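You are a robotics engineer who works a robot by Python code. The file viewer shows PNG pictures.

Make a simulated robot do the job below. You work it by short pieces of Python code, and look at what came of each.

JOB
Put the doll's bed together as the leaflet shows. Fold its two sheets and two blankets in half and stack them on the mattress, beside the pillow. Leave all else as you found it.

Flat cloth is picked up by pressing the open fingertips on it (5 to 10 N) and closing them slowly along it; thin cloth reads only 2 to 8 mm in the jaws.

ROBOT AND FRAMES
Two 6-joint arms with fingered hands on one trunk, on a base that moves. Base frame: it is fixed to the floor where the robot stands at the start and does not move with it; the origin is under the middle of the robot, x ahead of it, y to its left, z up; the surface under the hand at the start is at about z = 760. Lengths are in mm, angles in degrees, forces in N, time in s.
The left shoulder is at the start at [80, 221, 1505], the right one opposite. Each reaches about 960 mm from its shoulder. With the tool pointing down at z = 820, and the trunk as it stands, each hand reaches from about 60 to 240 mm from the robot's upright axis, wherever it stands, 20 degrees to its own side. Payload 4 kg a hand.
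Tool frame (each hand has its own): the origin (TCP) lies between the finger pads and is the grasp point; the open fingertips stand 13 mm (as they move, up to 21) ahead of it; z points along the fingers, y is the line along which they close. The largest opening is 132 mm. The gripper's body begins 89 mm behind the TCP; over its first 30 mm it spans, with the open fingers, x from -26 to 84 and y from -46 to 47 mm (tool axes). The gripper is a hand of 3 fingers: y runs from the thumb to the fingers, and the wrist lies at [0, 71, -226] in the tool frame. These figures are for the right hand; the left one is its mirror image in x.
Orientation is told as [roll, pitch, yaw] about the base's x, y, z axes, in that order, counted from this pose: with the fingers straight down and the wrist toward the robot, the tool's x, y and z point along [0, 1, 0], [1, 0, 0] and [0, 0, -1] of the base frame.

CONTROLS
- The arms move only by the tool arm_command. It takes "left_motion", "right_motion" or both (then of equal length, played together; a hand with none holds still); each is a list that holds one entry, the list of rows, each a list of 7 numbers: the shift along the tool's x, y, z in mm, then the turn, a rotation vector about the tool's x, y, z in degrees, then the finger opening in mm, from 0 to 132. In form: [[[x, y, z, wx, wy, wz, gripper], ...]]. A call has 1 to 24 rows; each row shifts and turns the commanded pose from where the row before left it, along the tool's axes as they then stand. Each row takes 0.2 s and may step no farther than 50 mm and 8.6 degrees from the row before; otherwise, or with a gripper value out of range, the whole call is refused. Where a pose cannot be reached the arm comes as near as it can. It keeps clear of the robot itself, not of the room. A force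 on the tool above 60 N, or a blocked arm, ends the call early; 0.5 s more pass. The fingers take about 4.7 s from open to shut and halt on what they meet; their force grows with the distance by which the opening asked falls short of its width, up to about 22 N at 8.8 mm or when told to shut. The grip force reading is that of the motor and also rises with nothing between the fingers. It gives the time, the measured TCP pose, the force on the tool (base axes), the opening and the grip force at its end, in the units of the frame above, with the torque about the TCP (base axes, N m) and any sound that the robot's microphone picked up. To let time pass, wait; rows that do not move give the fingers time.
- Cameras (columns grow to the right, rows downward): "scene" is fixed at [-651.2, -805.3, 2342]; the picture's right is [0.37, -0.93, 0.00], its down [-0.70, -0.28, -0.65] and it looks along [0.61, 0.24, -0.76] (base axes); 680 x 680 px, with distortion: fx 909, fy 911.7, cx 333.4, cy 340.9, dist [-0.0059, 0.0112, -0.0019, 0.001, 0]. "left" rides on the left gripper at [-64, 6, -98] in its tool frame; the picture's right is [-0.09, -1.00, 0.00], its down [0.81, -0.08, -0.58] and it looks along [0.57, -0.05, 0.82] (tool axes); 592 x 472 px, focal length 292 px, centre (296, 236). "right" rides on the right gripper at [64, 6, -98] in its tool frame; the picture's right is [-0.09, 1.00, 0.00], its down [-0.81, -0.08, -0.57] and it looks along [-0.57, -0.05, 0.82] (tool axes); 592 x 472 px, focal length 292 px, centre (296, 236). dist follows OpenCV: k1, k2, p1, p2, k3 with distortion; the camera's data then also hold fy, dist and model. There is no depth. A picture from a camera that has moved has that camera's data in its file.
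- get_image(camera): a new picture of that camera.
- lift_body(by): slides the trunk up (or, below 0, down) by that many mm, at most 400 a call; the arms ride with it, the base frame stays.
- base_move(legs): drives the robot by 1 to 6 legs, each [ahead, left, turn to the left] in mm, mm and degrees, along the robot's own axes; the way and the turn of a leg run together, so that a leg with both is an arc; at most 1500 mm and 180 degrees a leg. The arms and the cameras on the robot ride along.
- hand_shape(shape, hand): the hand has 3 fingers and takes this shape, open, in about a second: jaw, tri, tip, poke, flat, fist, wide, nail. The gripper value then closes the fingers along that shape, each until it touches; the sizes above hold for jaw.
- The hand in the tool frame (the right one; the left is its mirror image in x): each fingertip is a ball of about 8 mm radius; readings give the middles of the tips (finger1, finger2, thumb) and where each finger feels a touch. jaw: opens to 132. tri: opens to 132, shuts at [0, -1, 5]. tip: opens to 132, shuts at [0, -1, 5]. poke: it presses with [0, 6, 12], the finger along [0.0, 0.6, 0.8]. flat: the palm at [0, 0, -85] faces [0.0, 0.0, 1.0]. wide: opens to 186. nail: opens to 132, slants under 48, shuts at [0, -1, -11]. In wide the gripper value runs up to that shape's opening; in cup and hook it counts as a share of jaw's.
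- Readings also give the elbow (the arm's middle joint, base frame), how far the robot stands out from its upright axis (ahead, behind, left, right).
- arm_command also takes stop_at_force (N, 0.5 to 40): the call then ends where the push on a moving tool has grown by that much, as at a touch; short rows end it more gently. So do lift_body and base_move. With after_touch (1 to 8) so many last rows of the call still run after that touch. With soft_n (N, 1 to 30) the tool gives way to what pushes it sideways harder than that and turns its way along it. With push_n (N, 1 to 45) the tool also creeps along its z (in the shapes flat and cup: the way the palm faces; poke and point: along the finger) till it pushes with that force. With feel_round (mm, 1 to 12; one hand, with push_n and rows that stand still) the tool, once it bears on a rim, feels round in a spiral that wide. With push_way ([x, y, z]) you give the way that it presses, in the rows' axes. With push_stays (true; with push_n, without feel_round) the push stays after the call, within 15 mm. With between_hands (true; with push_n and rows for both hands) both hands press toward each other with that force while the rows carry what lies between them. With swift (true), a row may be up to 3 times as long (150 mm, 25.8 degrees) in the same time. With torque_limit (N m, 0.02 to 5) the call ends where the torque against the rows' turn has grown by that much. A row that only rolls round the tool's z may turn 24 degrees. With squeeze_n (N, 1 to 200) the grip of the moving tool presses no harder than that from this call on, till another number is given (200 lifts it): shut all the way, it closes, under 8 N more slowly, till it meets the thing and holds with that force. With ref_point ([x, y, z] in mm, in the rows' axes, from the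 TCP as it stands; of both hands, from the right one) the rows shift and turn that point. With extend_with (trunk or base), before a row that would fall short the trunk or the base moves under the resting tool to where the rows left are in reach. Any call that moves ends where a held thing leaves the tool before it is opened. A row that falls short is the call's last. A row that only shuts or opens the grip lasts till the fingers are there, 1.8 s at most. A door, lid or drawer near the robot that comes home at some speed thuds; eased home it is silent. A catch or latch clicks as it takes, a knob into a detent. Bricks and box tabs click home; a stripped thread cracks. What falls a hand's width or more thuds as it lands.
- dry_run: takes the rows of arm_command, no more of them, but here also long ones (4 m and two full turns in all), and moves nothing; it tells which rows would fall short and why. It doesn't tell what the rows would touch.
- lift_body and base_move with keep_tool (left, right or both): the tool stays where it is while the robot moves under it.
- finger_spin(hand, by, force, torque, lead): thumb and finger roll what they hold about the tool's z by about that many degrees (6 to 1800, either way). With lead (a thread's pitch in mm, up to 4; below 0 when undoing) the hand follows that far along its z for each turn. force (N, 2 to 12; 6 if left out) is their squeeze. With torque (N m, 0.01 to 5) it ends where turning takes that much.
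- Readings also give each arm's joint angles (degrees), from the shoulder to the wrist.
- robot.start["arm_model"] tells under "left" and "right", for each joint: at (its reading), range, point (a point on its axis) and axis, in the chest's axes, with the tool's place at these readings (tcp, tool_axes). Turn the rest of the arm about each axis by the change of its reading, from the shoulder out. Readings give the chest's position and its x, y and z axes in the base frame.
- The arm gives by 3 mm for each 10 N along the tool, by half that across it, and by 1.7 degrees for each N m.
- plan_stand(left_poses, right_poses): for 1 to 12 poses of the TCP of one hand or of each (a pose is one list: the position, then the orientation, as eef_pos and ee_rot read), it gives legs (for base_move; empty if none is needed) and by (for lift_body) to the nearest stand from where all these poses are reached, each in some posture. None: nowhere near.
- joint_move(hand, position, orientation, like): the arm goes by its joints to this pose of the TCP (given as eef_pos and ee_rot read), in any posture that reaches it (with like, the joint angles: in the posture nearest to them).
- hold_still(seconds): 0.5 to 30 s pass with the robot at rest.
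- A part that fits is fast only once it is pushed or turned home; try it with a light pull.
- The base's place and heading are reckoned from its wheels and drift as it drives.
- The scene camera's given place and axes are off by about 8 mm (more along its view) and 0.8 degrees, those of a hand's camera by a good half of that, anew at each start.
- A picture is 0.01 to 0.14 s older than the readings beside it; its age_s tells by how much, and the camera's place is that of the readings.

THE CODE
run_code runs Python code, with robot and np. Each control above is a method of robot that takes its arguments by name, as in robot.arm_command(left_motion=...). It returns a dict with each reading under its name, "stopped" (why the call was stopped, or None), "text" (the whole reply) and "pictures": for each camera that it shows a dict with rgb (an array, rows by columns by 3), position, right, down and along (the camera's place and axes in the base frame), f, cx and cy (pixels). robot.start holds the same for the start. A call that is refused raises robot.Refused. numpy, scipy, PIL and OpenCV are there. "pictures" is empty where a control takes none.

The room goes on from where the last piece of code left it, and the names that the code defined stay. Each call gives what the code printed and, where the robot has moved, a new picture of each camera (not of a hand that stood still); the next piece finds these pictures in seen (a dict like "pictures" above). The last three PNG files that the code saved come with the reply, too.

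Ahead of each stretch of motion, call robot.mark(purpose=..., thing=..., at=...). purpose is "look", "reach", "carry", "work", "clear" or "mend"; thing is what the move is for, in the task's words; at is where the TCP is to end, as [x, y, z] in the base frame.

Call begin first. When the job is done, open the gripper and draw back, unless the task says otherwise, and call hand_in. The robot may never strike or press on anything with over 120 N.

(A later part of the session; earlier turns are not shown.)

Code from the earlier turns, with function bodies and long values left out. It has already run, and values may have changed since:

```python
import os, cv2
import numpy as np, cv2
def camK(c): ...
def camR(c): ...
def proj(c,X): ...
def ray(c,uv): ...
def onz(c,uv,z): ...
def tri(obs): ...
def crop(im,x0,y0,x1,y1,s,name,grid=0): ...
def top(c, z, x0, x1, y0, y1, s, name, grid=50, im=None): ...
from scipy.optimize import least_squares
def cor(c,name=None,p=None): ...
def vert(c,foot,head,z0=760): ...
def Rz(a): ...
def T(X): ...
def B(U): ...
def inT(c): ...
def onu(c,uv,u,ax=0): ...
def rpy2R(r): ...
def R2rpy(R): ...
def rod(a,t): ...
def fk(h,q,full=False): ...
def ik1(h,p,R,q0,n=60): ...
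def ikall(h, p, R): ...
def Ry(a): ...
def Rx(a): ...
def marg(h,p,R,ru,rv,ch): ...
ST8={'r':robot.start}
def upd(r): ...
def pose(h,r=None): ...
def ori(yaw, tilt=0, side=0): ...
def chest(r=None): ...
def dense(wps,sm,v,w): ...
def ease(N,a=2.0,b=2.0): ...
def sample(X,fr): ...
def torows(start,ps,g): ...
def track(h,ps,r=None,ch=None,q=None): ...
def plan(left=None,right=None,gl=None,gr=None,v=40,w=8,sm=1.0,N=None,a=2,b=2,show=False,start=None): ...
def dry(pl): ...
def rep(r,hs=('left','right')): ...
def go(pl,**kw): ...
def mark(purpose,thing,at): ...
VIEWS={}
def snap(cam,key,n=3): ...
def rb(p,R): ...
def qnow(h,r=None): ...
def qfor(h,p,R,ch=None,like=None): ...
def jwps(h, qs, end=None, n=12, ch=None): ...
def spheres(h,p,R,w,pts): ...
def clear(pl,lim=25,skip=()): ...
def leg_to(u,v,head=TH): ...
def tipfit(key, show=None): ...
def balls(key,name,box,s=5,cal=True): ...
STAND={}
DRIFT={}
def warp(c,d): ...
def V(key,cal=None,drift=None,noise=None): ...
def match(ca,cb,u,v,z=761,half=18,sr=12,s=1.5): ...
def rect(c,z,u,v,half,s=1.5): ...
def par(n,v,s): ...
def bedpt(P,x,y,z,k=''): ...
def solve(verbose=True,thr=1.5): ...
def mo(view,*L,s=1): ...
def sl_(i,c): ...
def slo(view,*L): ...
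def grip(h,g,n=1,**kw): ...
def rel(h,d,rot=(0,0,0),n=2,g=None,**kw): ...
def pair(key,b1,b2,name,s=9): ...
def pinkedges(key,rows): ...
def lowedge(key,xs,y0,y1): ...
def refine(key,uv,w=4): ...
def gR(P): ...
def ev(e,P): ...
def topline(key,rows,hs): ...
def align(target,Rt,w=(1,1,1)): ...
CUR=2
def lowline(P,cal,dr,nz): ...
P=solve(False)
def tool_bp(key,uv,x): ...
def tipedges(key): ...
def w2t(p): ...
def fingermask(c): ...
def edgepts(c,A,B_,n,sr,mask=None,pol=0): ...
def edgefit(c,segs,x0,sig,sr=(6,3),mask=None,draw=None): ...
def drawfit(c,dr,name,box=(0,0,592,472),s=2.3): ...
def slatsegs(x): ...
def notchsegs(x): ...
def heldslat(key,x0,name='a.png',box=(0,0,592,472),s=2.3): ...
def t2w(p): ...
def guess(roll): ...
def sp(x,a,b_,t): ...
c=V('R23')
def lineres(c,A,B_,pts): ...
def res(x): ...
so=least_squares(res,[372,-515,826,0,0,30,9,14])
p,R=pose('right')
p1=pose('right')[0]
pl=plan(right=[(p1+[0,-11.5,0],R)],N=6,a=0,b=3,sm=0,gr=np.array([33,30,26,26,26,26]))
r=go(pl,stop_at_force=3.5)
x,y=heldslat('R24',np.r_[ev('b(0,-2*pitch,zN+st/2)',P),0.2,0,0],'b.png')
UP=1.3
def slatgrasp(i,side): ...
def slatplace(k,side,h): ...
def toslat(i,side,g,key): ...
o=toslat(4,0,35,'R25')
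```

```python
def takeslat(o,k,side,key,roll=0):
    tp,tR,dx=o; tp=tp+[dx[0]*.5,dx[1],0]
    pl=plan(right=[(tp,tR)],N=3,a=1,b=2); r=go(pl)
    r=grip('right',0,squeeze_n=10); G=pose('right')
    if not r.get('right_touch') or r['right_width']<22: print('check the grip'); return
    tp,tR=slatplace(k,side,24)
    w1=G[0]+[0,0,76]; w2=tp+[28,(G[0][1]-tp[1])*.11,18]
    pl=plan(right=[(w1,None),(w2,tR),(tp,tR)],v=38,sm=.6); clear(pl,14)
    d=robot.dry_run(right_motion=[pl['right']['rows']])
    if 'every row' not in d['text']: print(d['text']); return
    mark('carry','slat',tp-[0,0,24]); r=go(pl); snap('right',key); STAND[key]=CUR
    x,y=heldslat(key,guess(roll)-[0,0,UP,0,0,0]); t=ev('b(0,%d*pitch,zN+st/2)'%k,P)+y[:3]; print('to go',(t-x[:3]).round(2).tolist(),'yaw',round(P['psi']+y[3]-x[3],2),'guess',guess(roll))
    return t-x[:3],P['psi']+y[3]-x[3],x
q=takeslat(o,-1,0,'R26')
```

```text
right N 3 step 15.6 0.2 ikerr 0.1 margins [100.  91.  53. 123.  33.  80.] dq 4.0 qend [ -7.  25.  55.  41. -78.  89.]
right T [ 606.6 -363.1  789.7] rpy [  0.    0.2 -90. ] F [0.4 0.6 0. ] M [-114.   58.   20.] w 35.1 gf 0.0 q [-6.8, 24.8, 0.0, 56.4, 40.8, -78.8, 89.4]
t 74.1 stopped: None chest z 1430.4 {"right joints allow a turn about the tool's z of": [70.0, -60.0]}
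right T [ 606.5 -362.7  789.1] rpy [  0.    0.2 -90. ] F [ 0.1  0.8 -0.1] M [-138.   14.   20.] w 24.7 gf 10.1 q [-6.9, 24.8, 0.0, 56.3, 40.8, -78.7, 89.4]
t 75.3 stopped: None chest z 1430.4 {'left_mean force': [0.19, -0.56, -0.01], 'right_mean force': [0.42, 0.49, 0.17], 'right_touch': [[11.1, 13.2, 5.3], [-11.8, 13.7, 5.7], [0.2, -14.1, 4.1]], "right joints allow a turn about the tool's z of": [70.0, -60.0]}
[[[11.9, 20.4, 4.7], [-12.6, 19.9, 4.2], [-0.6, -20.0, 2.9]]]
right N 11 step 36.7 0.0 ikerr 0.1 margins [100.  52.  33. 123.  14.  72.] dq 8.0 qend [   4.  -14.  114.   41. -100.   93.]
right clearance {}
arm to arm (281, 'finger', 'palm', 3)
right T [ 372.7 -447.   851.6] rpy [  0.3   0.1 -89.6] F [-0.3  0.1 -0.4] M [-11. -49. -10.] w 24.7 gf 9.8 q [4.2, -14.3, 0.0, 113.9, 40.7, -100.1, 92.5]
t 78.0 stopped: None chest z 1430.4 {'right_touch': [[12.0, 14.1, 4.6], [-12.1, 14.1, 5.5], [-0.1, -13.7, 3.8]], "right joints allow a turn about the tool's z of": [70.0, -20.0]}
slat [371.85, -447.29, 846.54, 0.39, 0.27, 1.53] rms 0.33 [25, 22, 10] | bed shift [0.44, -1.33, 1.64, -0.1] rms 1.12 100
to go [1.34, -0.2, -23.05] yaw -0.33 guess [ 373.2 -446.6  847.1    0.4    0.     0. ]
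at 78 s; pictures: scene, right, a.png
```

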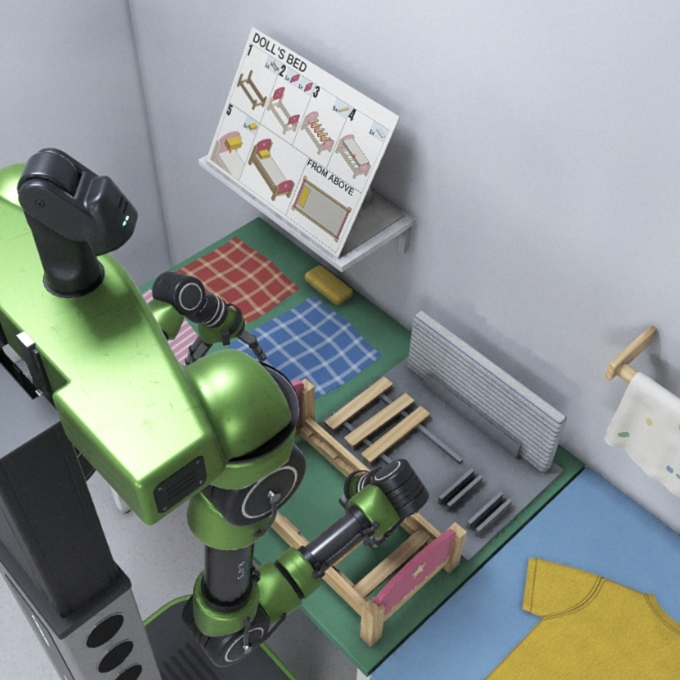

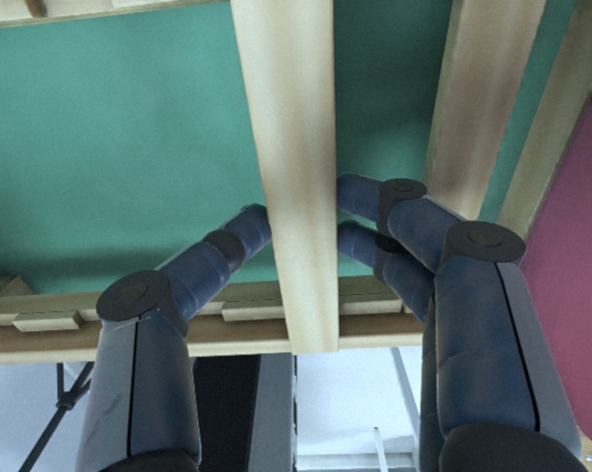

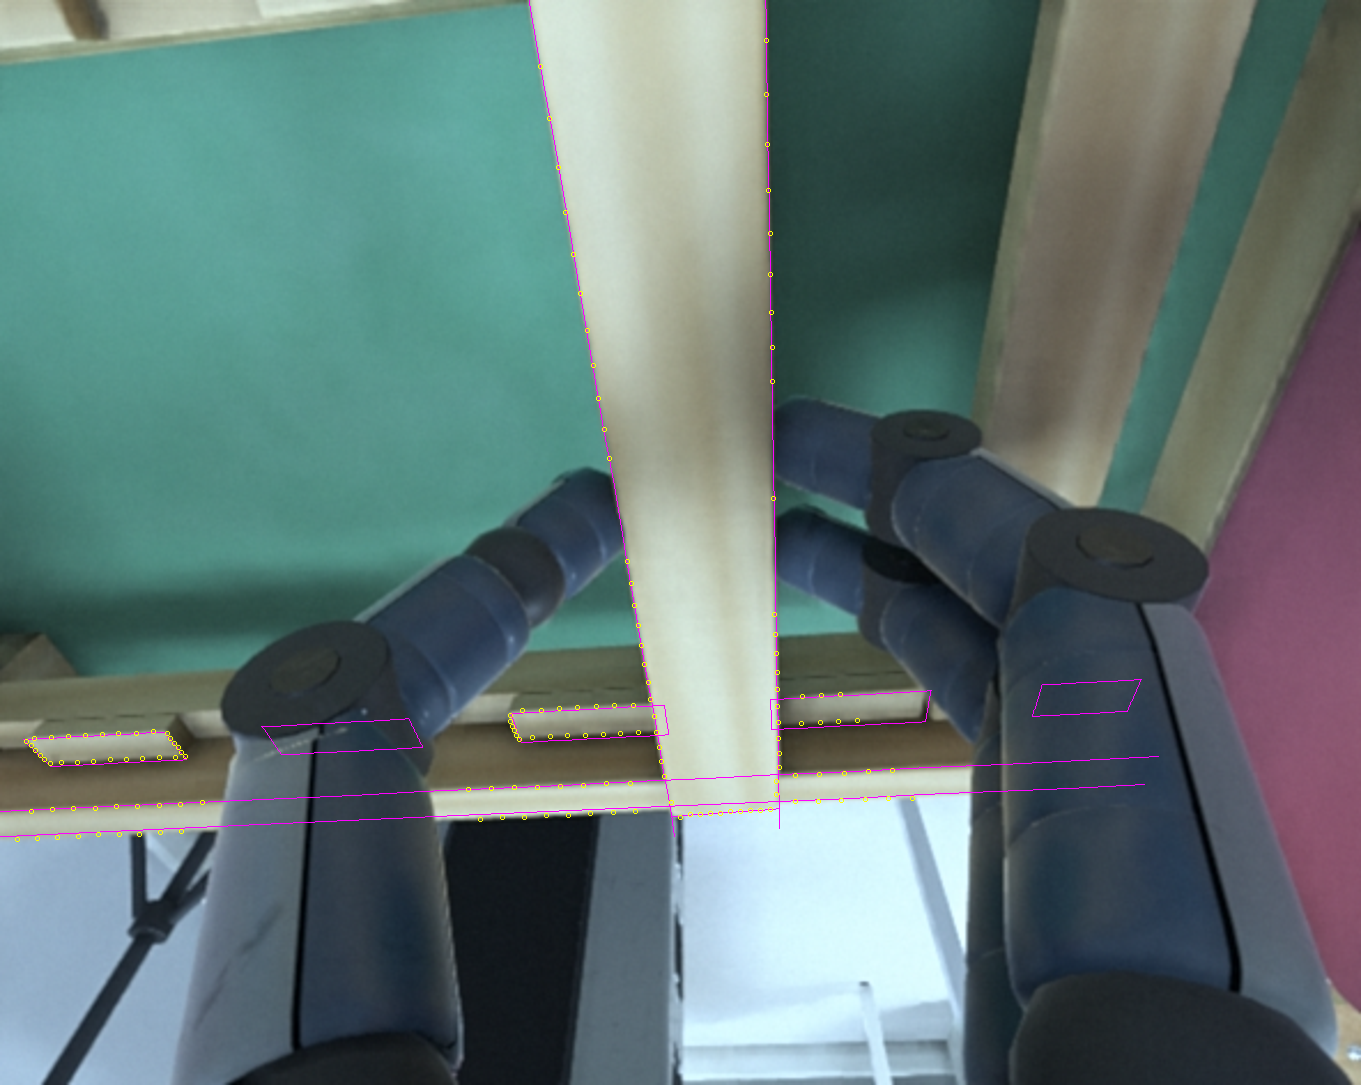

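```python
def putslat(q,key,k,roll=0,dv=0,dz=0):
    d,dy,x=q; p,R=pose('right'); t=p+[d[0]*.8,d[1]+dv,d[2]-.3+dz]; Rn=Rz(dy*.8)@R; mark('carry','slat',t)
    pl=plan(right=[(np.r_[t[:2],p[2]-6],Rn),(t,Rn)],N=6,a=0,b=4,v=5,sm=0); r=go(pl,stop_at_force=3)
    snap('right',key); STAND[key]=CUR
    x,y=heldslat(key,guess(roll)-[0,0,UP,0,0,0],'a.png',(200,230,440,420),5); t=ev('b(0,%d*pitch,zN+st/2)'%k,P)+y[:3]; print('to go',(t-x[:3]).round(2).tolist())
    return t-x[:3],r
e,r=putslat(q,'R27',-1)
```

```text
right N 6 step 5.9 0.3 ikerr 0.1 margins [103.  52.  35. 123.  16.  80.] dq 1.0 qend [  4. -14. 109.  40. -97.  90.]
right T [ 373.2 -447.4  829.7] rpy [  0.1   0.  -89.6] F [-0.7  1.6  0. ] M [ 35. -28.   0.] w 24.7 gf 10.6 q [4.2, -14.2, 0.0, 110.2, 40.3, -97.5, 90.2]
t 80.0 stopped: stopped in row 6 (right hand): the force on the tool changed by as much as was asked; the commanded pose now lies on the row's line, as far along as the tool got chest z 1430.3 {'right_touch': [[11.5, 13.6, 4.7], [-11.4, 13.6, 4.8], [0.4, -14.7, 3.8]], "right joints allow a turn about the tool's z of": [70.0, -30.0], 'stopped in row 6 (right hand)': "the force on the tool changed by as much as was asked; the commanded pose now lies on the row's line, as far along as the tool got"}
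slat [372.15, -447.32, 824.88, 0.41, 2.18, 0.01] rms 0.20 [27, 23, 10] | bed shift [3.39, -2.1, 3.35, -0.09] rms 1.12 91
to go [3.98, -0.95, 0.33]
at 80 s; pictures: scene, right, a.png
```

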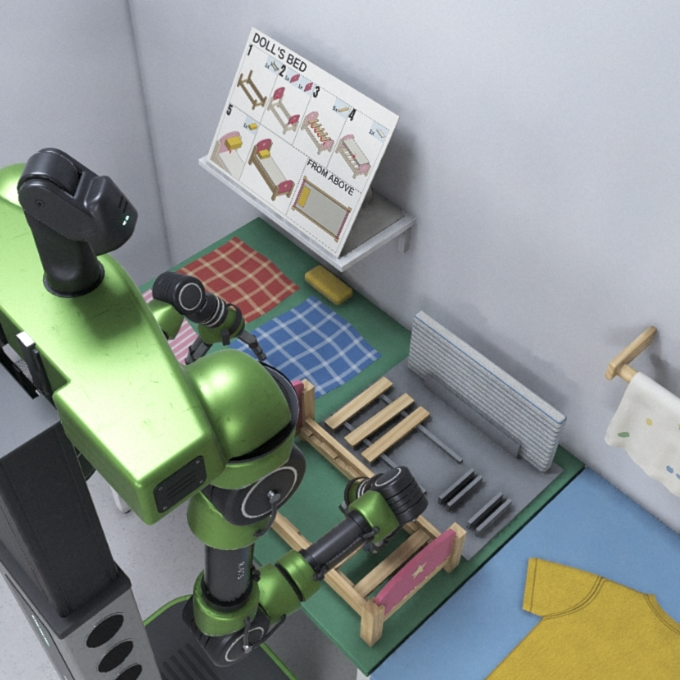

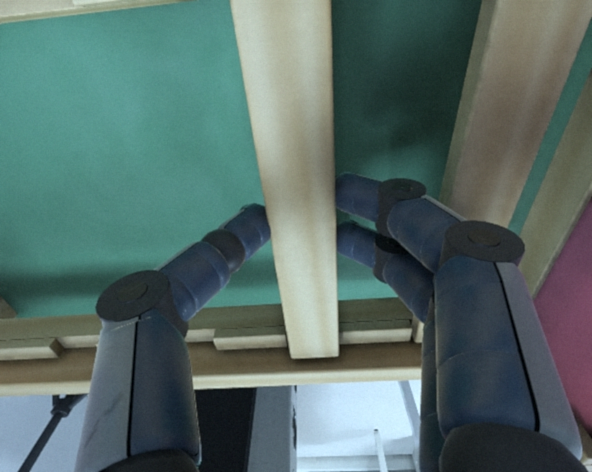

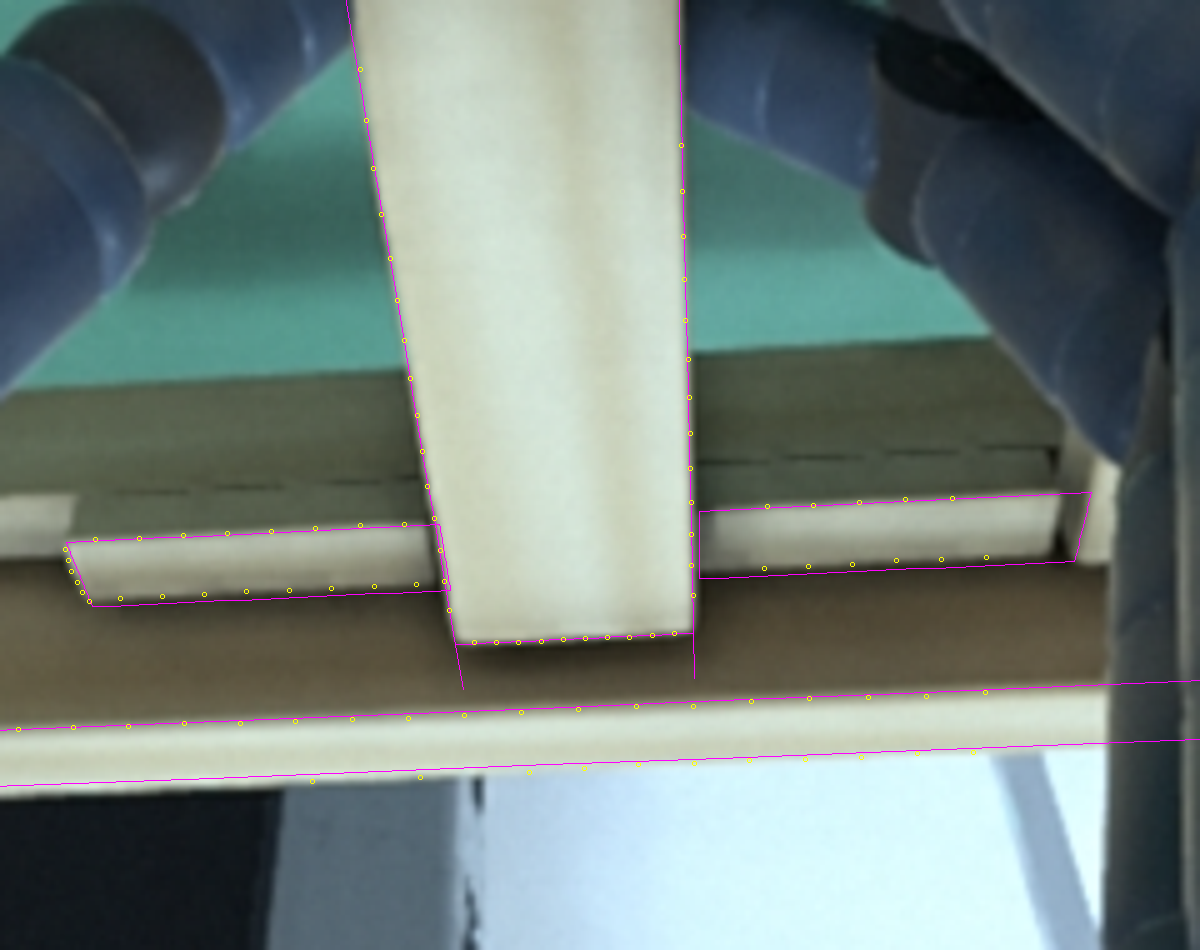

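```python
def notchsegs(x):
    Q=dict(P); Q['cu']+=x[0]; Q['cv']+=x[1]; Q['z0']+=x[2]; Q['psi']+=x[3]; b=lambda *a:bedpt(Q,*a); o=[]; li,ri,ro,zT,zR,hn,pt=[P[k] for k in ('li','ri','ro','zT','zR','hn','pitch')]
    for k in range(-3,3):
        y0=max(k*pt+hn,-189); y1=min((k+1)*pt-hn,189)
        o+=[(b(-li,y0,zT),b(-li,y1,zT),4),(b(-li,y0,zT),b(-ri+2,y0,zT),8),(b(-li,y1,zT),b(-ri+2,y1,zT),8)]
    return o
def heldslat(key,x0,name='a.png',box=(0,0,592,472),s=2.3):
    c=V(key); c['key']=key; m=fingermask(c); dr={'segs':[],'pts':[]}
    x,e,n=edgefit(c,slatsegs,x0,[2,2,1.5,1.5,1.5,3],(8,3),m,dr)
    R=Rz(x[3])@Ry(x[4])@Rx(x[5]); poly=proj(c,[x[:3]+R@np.array([a*P['sl'],b_*P['sw'],P['st']/2]) for a,b_ in ((-1.05,1.2),(.9,1.2),(.9,-1.2),(-1.05,-1.2))])
    cv2.fillConvexPoly(m,poly.astype(np.int32),1)
    y,e2,n2=edgefit(c,notchsegs,np.zeros(4),[1,1,.08,.03],(3.5,2.5),m,dr)
    drawfit(c,dr,name,box,s); print('slat',x.round(2).tolist(),'rms %.2f'%e,n,'| bed shift',y.round(2).tolist(),'rms %.2f'%e2,sum(n2))
    return x,y
x,y=heldslat('R27',guess(0)-[0,0,UP,0,0,0],'b.png',(0,280,440,400),3.2)
p,R=pose('right'); mark('mend','slat',p+[0,1,-3])
pl=plan(right=[(p+[0.3,1.0,0.5],Rz(-0.25)@R),(p+[0.3,1.0,-2.8],Rz(-0.25)@R)],N=3,a=0,b=0,v=2,w=.25,sm=0); r=go(pl,stop_at_force=3)
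snap('right','R28'); STAND['R28']=CUR
x,y=heldslat('R28',guess(0)-[0,0,UP,0,0,0],'a.png',(200,230,440,420),5); print(ev('b(0,-1*pitch,zN+st/2)',P))
```

```text
slat [372.15, -447.32, 824.88, 0.41, 2.18, 0.01] rms 0.20 [27, 23, 10] | bed shift [-1.0, 0.75, 0.05, -0.0] rms 0.25 25
right N 3 step 1.8 0.2 ikerr 0.0 margins [103.  52.  37. 124.  18.  81.] dq 0.0 qend [  4. -14. 109.  40. -97.  90.]
right T [ 373.5 -446.9  826.9] rpy [  0.1   0.  -90.1] F [-2.2  0.2 -0.2] M [ -6. -36.  20.] w 24.7 gf 10.3 q [4.1, -14.2, 0.0, 109.7, 40.2, -96.7, 90.5]
t 81.0 stopped: None chest z 1430.4 {'right_touch': [[10.5, 13.8, 5.1], [-11.7, 13.8, 5.6], [0.0, -14.7, 3.5]], "right joints allow a turn about the tool's z of": [70.0, -30.0]}
slat [371.21, -446.91, 821.71, 0.1, 0.08, -0.01] rms 0.31 [28, 23, 10] | bed shift [-1.26, 0.69, 0.02, -0.0] rms 0.14 25
[ 372.8 -446.2  821.9]
at 81 s; pictures: scene, b.png, a.png
```

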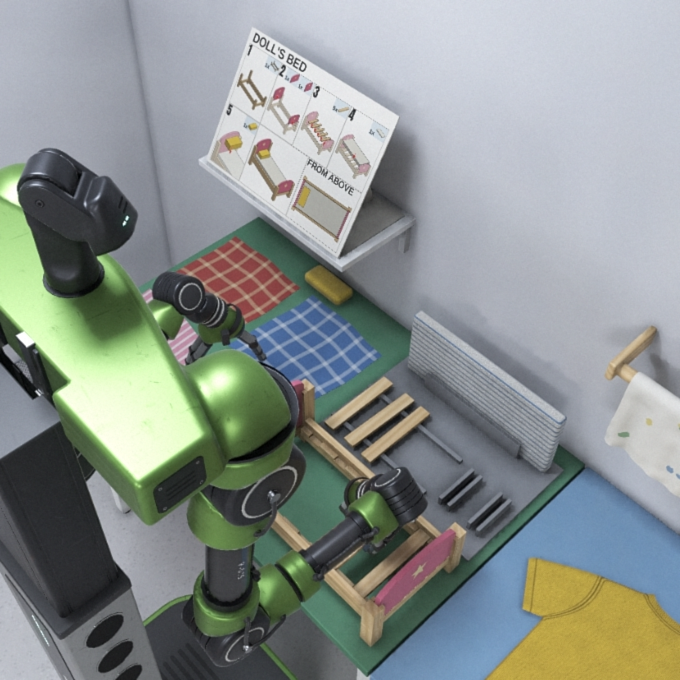

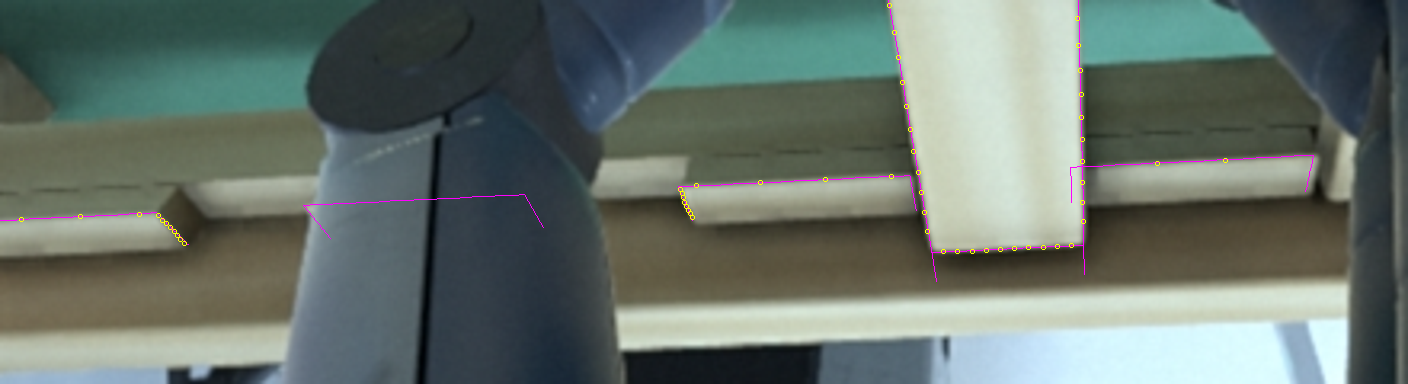

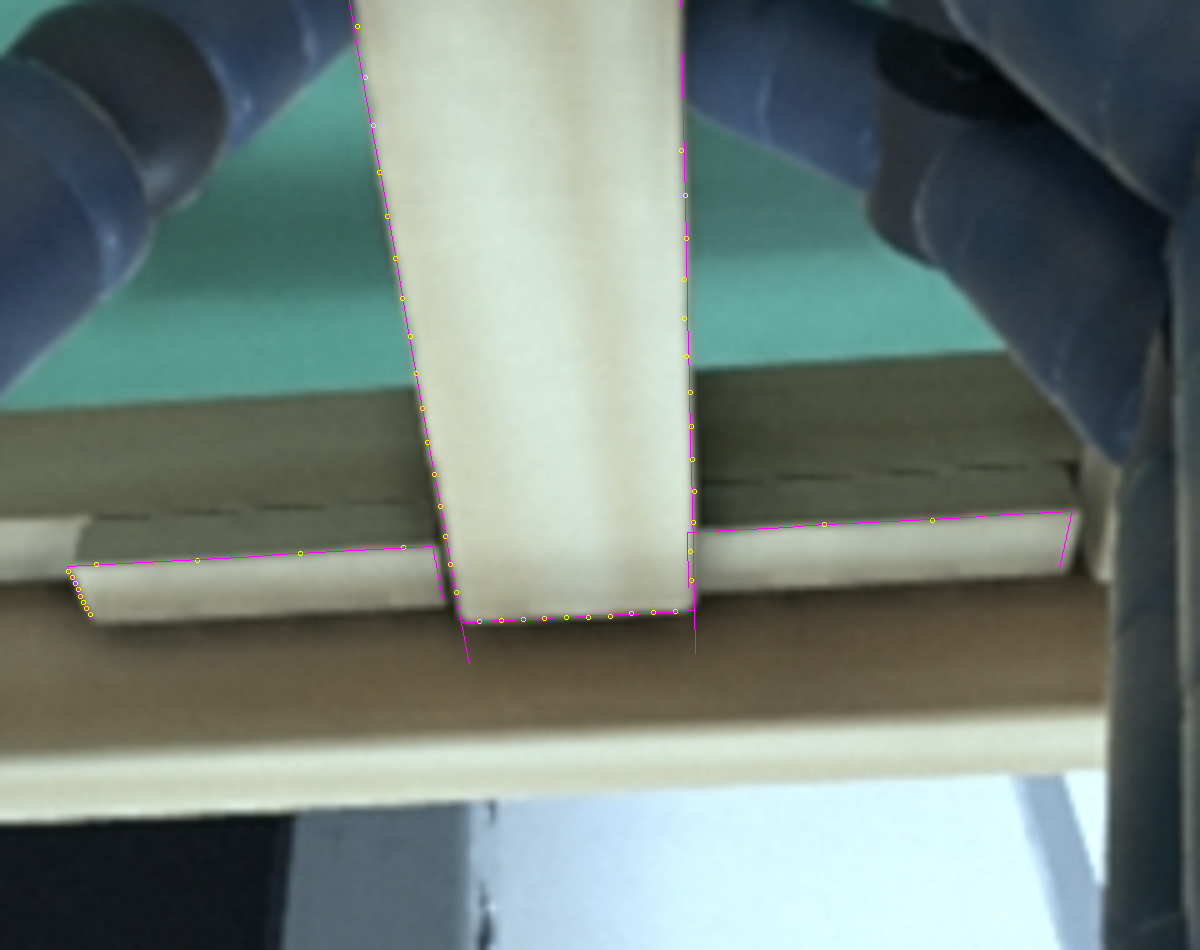

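```python
mark('clear','slat',pose('right')[0]+[12,0,40])
r=grip('right',32.5)
o=toslat(3,0,32.5,'R29')
```

```text
right T [ 373.9 -446.8  826.6] rpy [  0.1   0.  -90.1] F [-0.1  0.2  0. ] M [-31.  -3.   0.] w 31.7 gf 0.1 q [4.1, -14.2, 0.0, 109.7, 40.2, -96.7, 90.4]
t 82.1 stopped: None chest z 1430.4 {'left_mean force': [0.16, -0.47, -0.11], 'right_mean force': [-0.97, 0.53, -0.14], "right joints allow a turn about the tool's z of": [70.0, -30.0]}
[[[12.4, 23.0, 5.6], [-11.9, 23.9, 4.8], [0.0, -25.5, 5.3]]]
right N 10 step 38.9 0.1 ikerr 0.1 margins [ 94.  53.  35. 123.  16.  68.] dq 11.0 qend [-13.  26.  59.  40. -79.  97.]
right clearance {}
arm to arm (233, 'finger', 'palm', 7)
right T [ 605.7 -307.4  821.5] rpy [  0.    0.  -90.1] F [-0.6  0.1  0.3] M [ -18. -107.    0.] w 32.0 gf 0.1 q [-12.9, 25.1, 0.0, 61.4, 39.6, -78.9, 97.7]
t 84.6 stopped: None chest z 1430.4 {"right joints allow a turn about the tool's z of": [60.0, -70.0]}
slat seen [-1.18, 0.07, 0.14, 0.07, -0.02, 0.0] rms 0.34 [30, 29, 10]
at 85 s; pictures: scene, right, a.png
```

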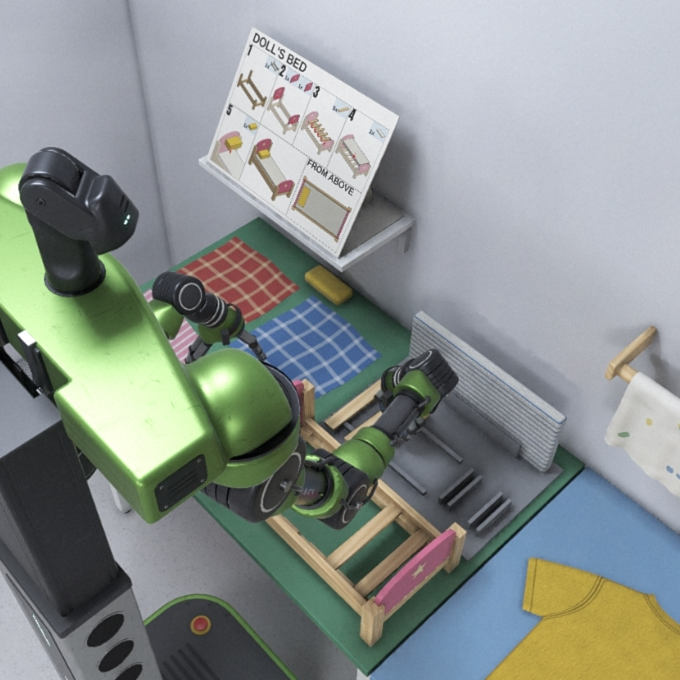

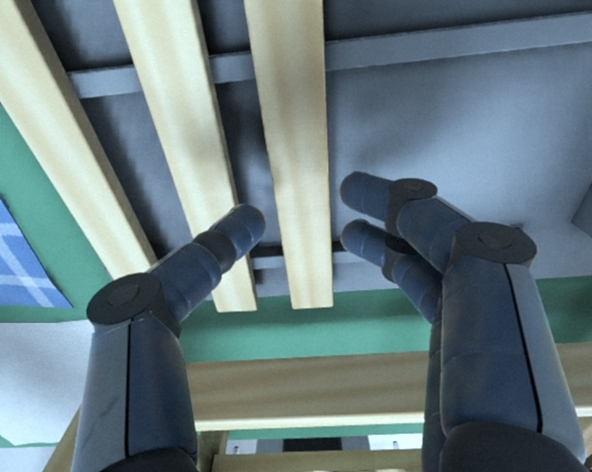

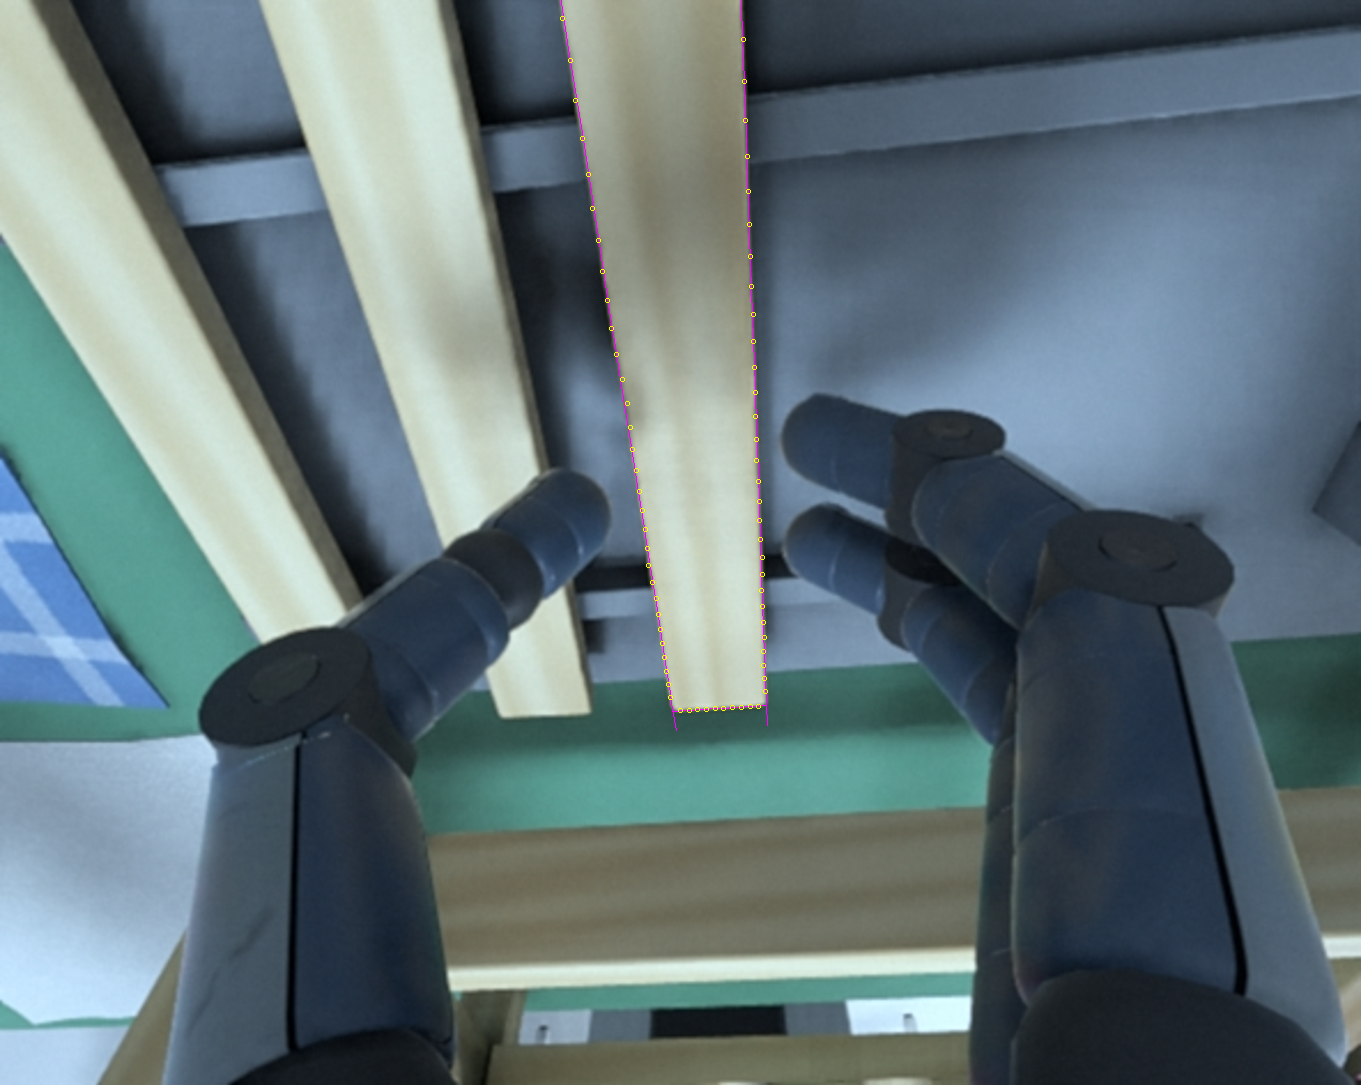

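```python
o=(o[0]+[0,-1.6,0],o[1],o[2])
q=takeslat(o,0,0,'R30')
```

```text
right N 3 step 16.0 0.1 ikerr 0.1 margins [ 94.  92.  50. 123.  38.  76.] dq 4.0 qend [-13.  27.  52.  41. -74.  93.]
right T [ 607.  -309.1  789.9] rpy [  0.    0.  -89.5] F [ 0.1 -0.5  0.4] M [77. 24. 10.] w 32.0 gf 0.1 q [-12.7, 27.0, 0.0, 53.1, 40.7, -74.5, 92.8]
t 85.6 stopped: None chest z 1430.4 {"right joints allow a turn about the tool's z of": [60.0, -40.0]}
right T [ 606.7 -309.4  789.5] rpy [  0.    0.  -89.5] F [-0.2 -0.5  0.3] M [ 66. -25. -10.] w 25.2 gf 10.3 q [-12.7, 26.9, 0.0, 53.1, 40.7, -74.4, 92.8]
t 86.9 stopped: None chest z 1430.4 {'left_mean force': [0.12, -0.48, -0.15], 'right_mean force': [-0.19, -0.33, 0.38], 'right_touch': [[11.1, 15.0, 5.0], [-12.0, 15.8, 5.5], [0.3, -12.6, 4.1]], "right joints allow a turn about the tool's z of": [60.0, -40.0]}
[[[12.3, 19.7, 5.3], [-11.5, 20.9, 5.7], [-0.3, -20.7, 2.9]]]
right N 11 step 36.0 0.1 ikerr 0.1 margins [ 94.  53.  34. 123.  22.  65.] dq 9.0 qend [-10. -13. 113.  39. -91. 104.]
right clearance {}
arm to arm (226, 'finger', 'palm', 4)
right T [ 372.3 -372.   851.7] rpy [  0.3   0.1 -90. ] F [ 0.1  0.3 -0.1] M [-49.  11.   0.] w 25.0 gf 10.2 q [-10.7, -13.8, 0.0, 113.6, 39.2, -90.4, 104.2]
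t 89.6 stopped: None chest z 1430.4 {'right_touch': [[11.1, 13.9, 4.9], [-12.8, 15.0, 5.0], [-0.4, -13.2, 4.0]], "right joints allow a turn about the tool's z of": [60.0, -40.0]}
slat [370.3, -372.62, 846.31, 0.43, -0.0, 1.9] rms 0.38 [27, 22, 10] | bed shift [-1.07, 0.92, -0.02, 0.0] rms 0.28 39
to go [1.18, 1.34, -24.47] yaw -0.27 guess [ 372.9 -371.6  847.2   -0.     0.     0. ]
at 90 s; pictures: scene, right, a.png
```

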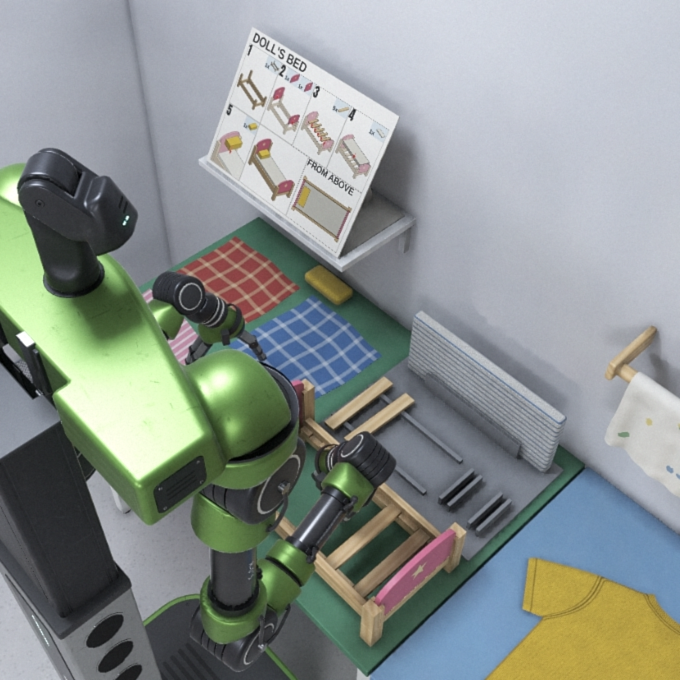

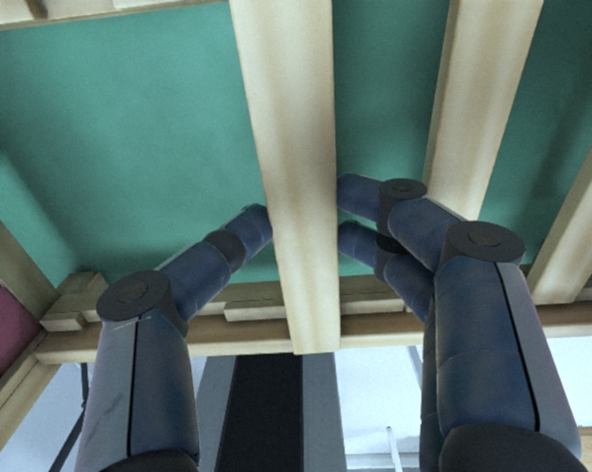

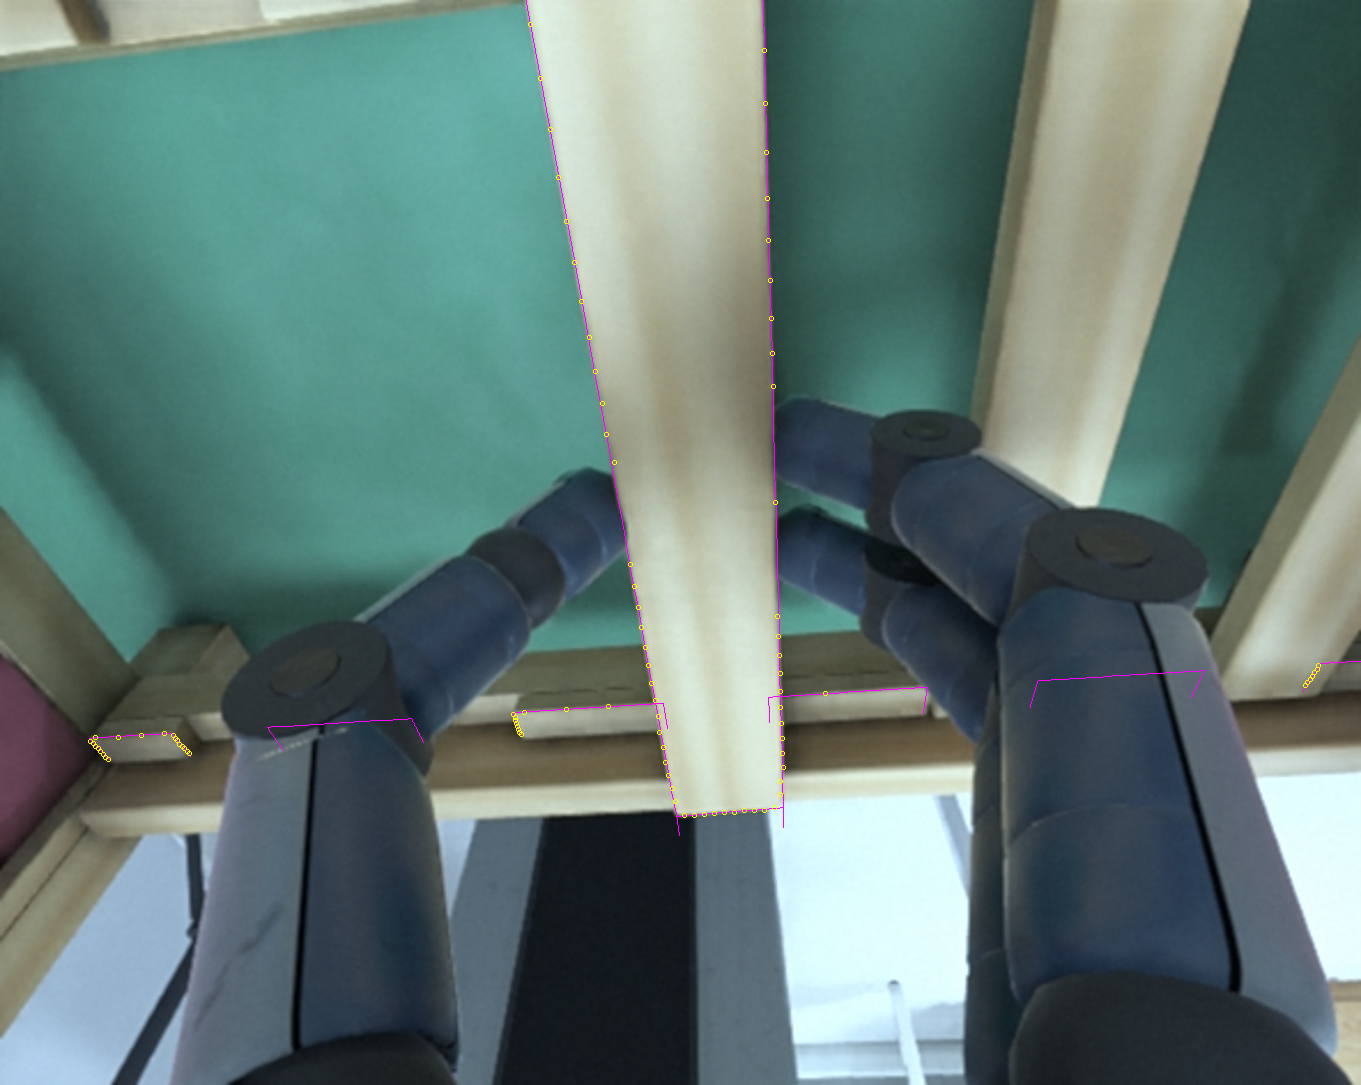

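```python
e,r=putslat(q,'R31',0,dv=-0.2)
if abs(e[2])<1.3:
    mark('clear','slat',pose('right')[0]+[12,0,40]); r=grip('right',35)
    os.replace('a.png','b.png'); o=toslat(2,0,35,'R32')
```

```text
right N 6 step 6.2 0.2 ikerr 0.1 margins [ 96.  53.  35. 125.  26.  68.] dq 1.0 qend [-11. -13. 109.  39. -87. 102.]
right T [ 372.7 -370.7  827.1] rpy [  0.2   0.  -90. ] F [-0.2  0.1 -0.1] M [-95. -32. -20.] w 25.0 gf 9.7 q [-10.9, -13.8, 0.0, 109.4, 39.2, -87.1, 101.9]
t 91.3 stopped: None chest z 1430.4 {'right_touch': [[11.5, 13.6, 4.9], [-12.0, 14.2, 4.0], [0.0, -13.8, 4.6]], "right joints allow a turn about the tool's z of": [60.0, -40.0]}
slat [370.79, -371.27, 821.51, 0.19, -0.22, 0.71] rms 0.40 [28, 22, 10] | bed shift [-0.64, 0.88, 0.09, 0.0] rms 0.27 35
to go [1.12, -0.04, 0.43]
right T [ 372.9 -371.2  826.7] rpy [  0.2   0.  -90. ] F [-0.1  0.   0. ] M [-23. -21. -10.] w 34.6 gf 0.0 q [-10.8, -13.8, 0.0, 109.3, 39.2, -87.1, 101.7]
t 92.5 stopped: None chest z 1430.4 {'left_mean force': [0.1, -0.43, -0.1], 'right_mean force': [0.15, 0.12, 0.05], "right joints allow a turn about the tool's z of": [60.0, -40.0]}
[[[12.2, 24.8, 4.6], [-12.0, 25.5, 5.4], [-0.7, -26.0, 4.1]]]
right N 10 step 37.7 0.4 ikerr 0.1 margins [ 89.  53.  36. 125.  24.  61.] dq 11.0 qend [-18.  29.  55.  39. -73. 101.]
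right clearance {}
arm to arm (185, 'finger', 'palm', 6)
right T [ 607.5 -258.7  821.1] rpy [ -0.1   0.  -91.7] F [-0.1  0.2 -0.1] M [-32. -26. -10.] w 35.1 gf 0.0 q [-17.9, 27.8, 0.0, 57.0, 39.1, -73.5, 102.0]
t 94.9 stopped: None chest z 1430.4 {"right joints allow a turn about the tool's z of": [50.0, -50.0]}
slat seen [-1.29, 0.18, 0.28, 0.05, -0.02, 0.0] rms 0.32 [30, 29, 10]
at 95 s; pictures: scene, right, b.png, a.png
```

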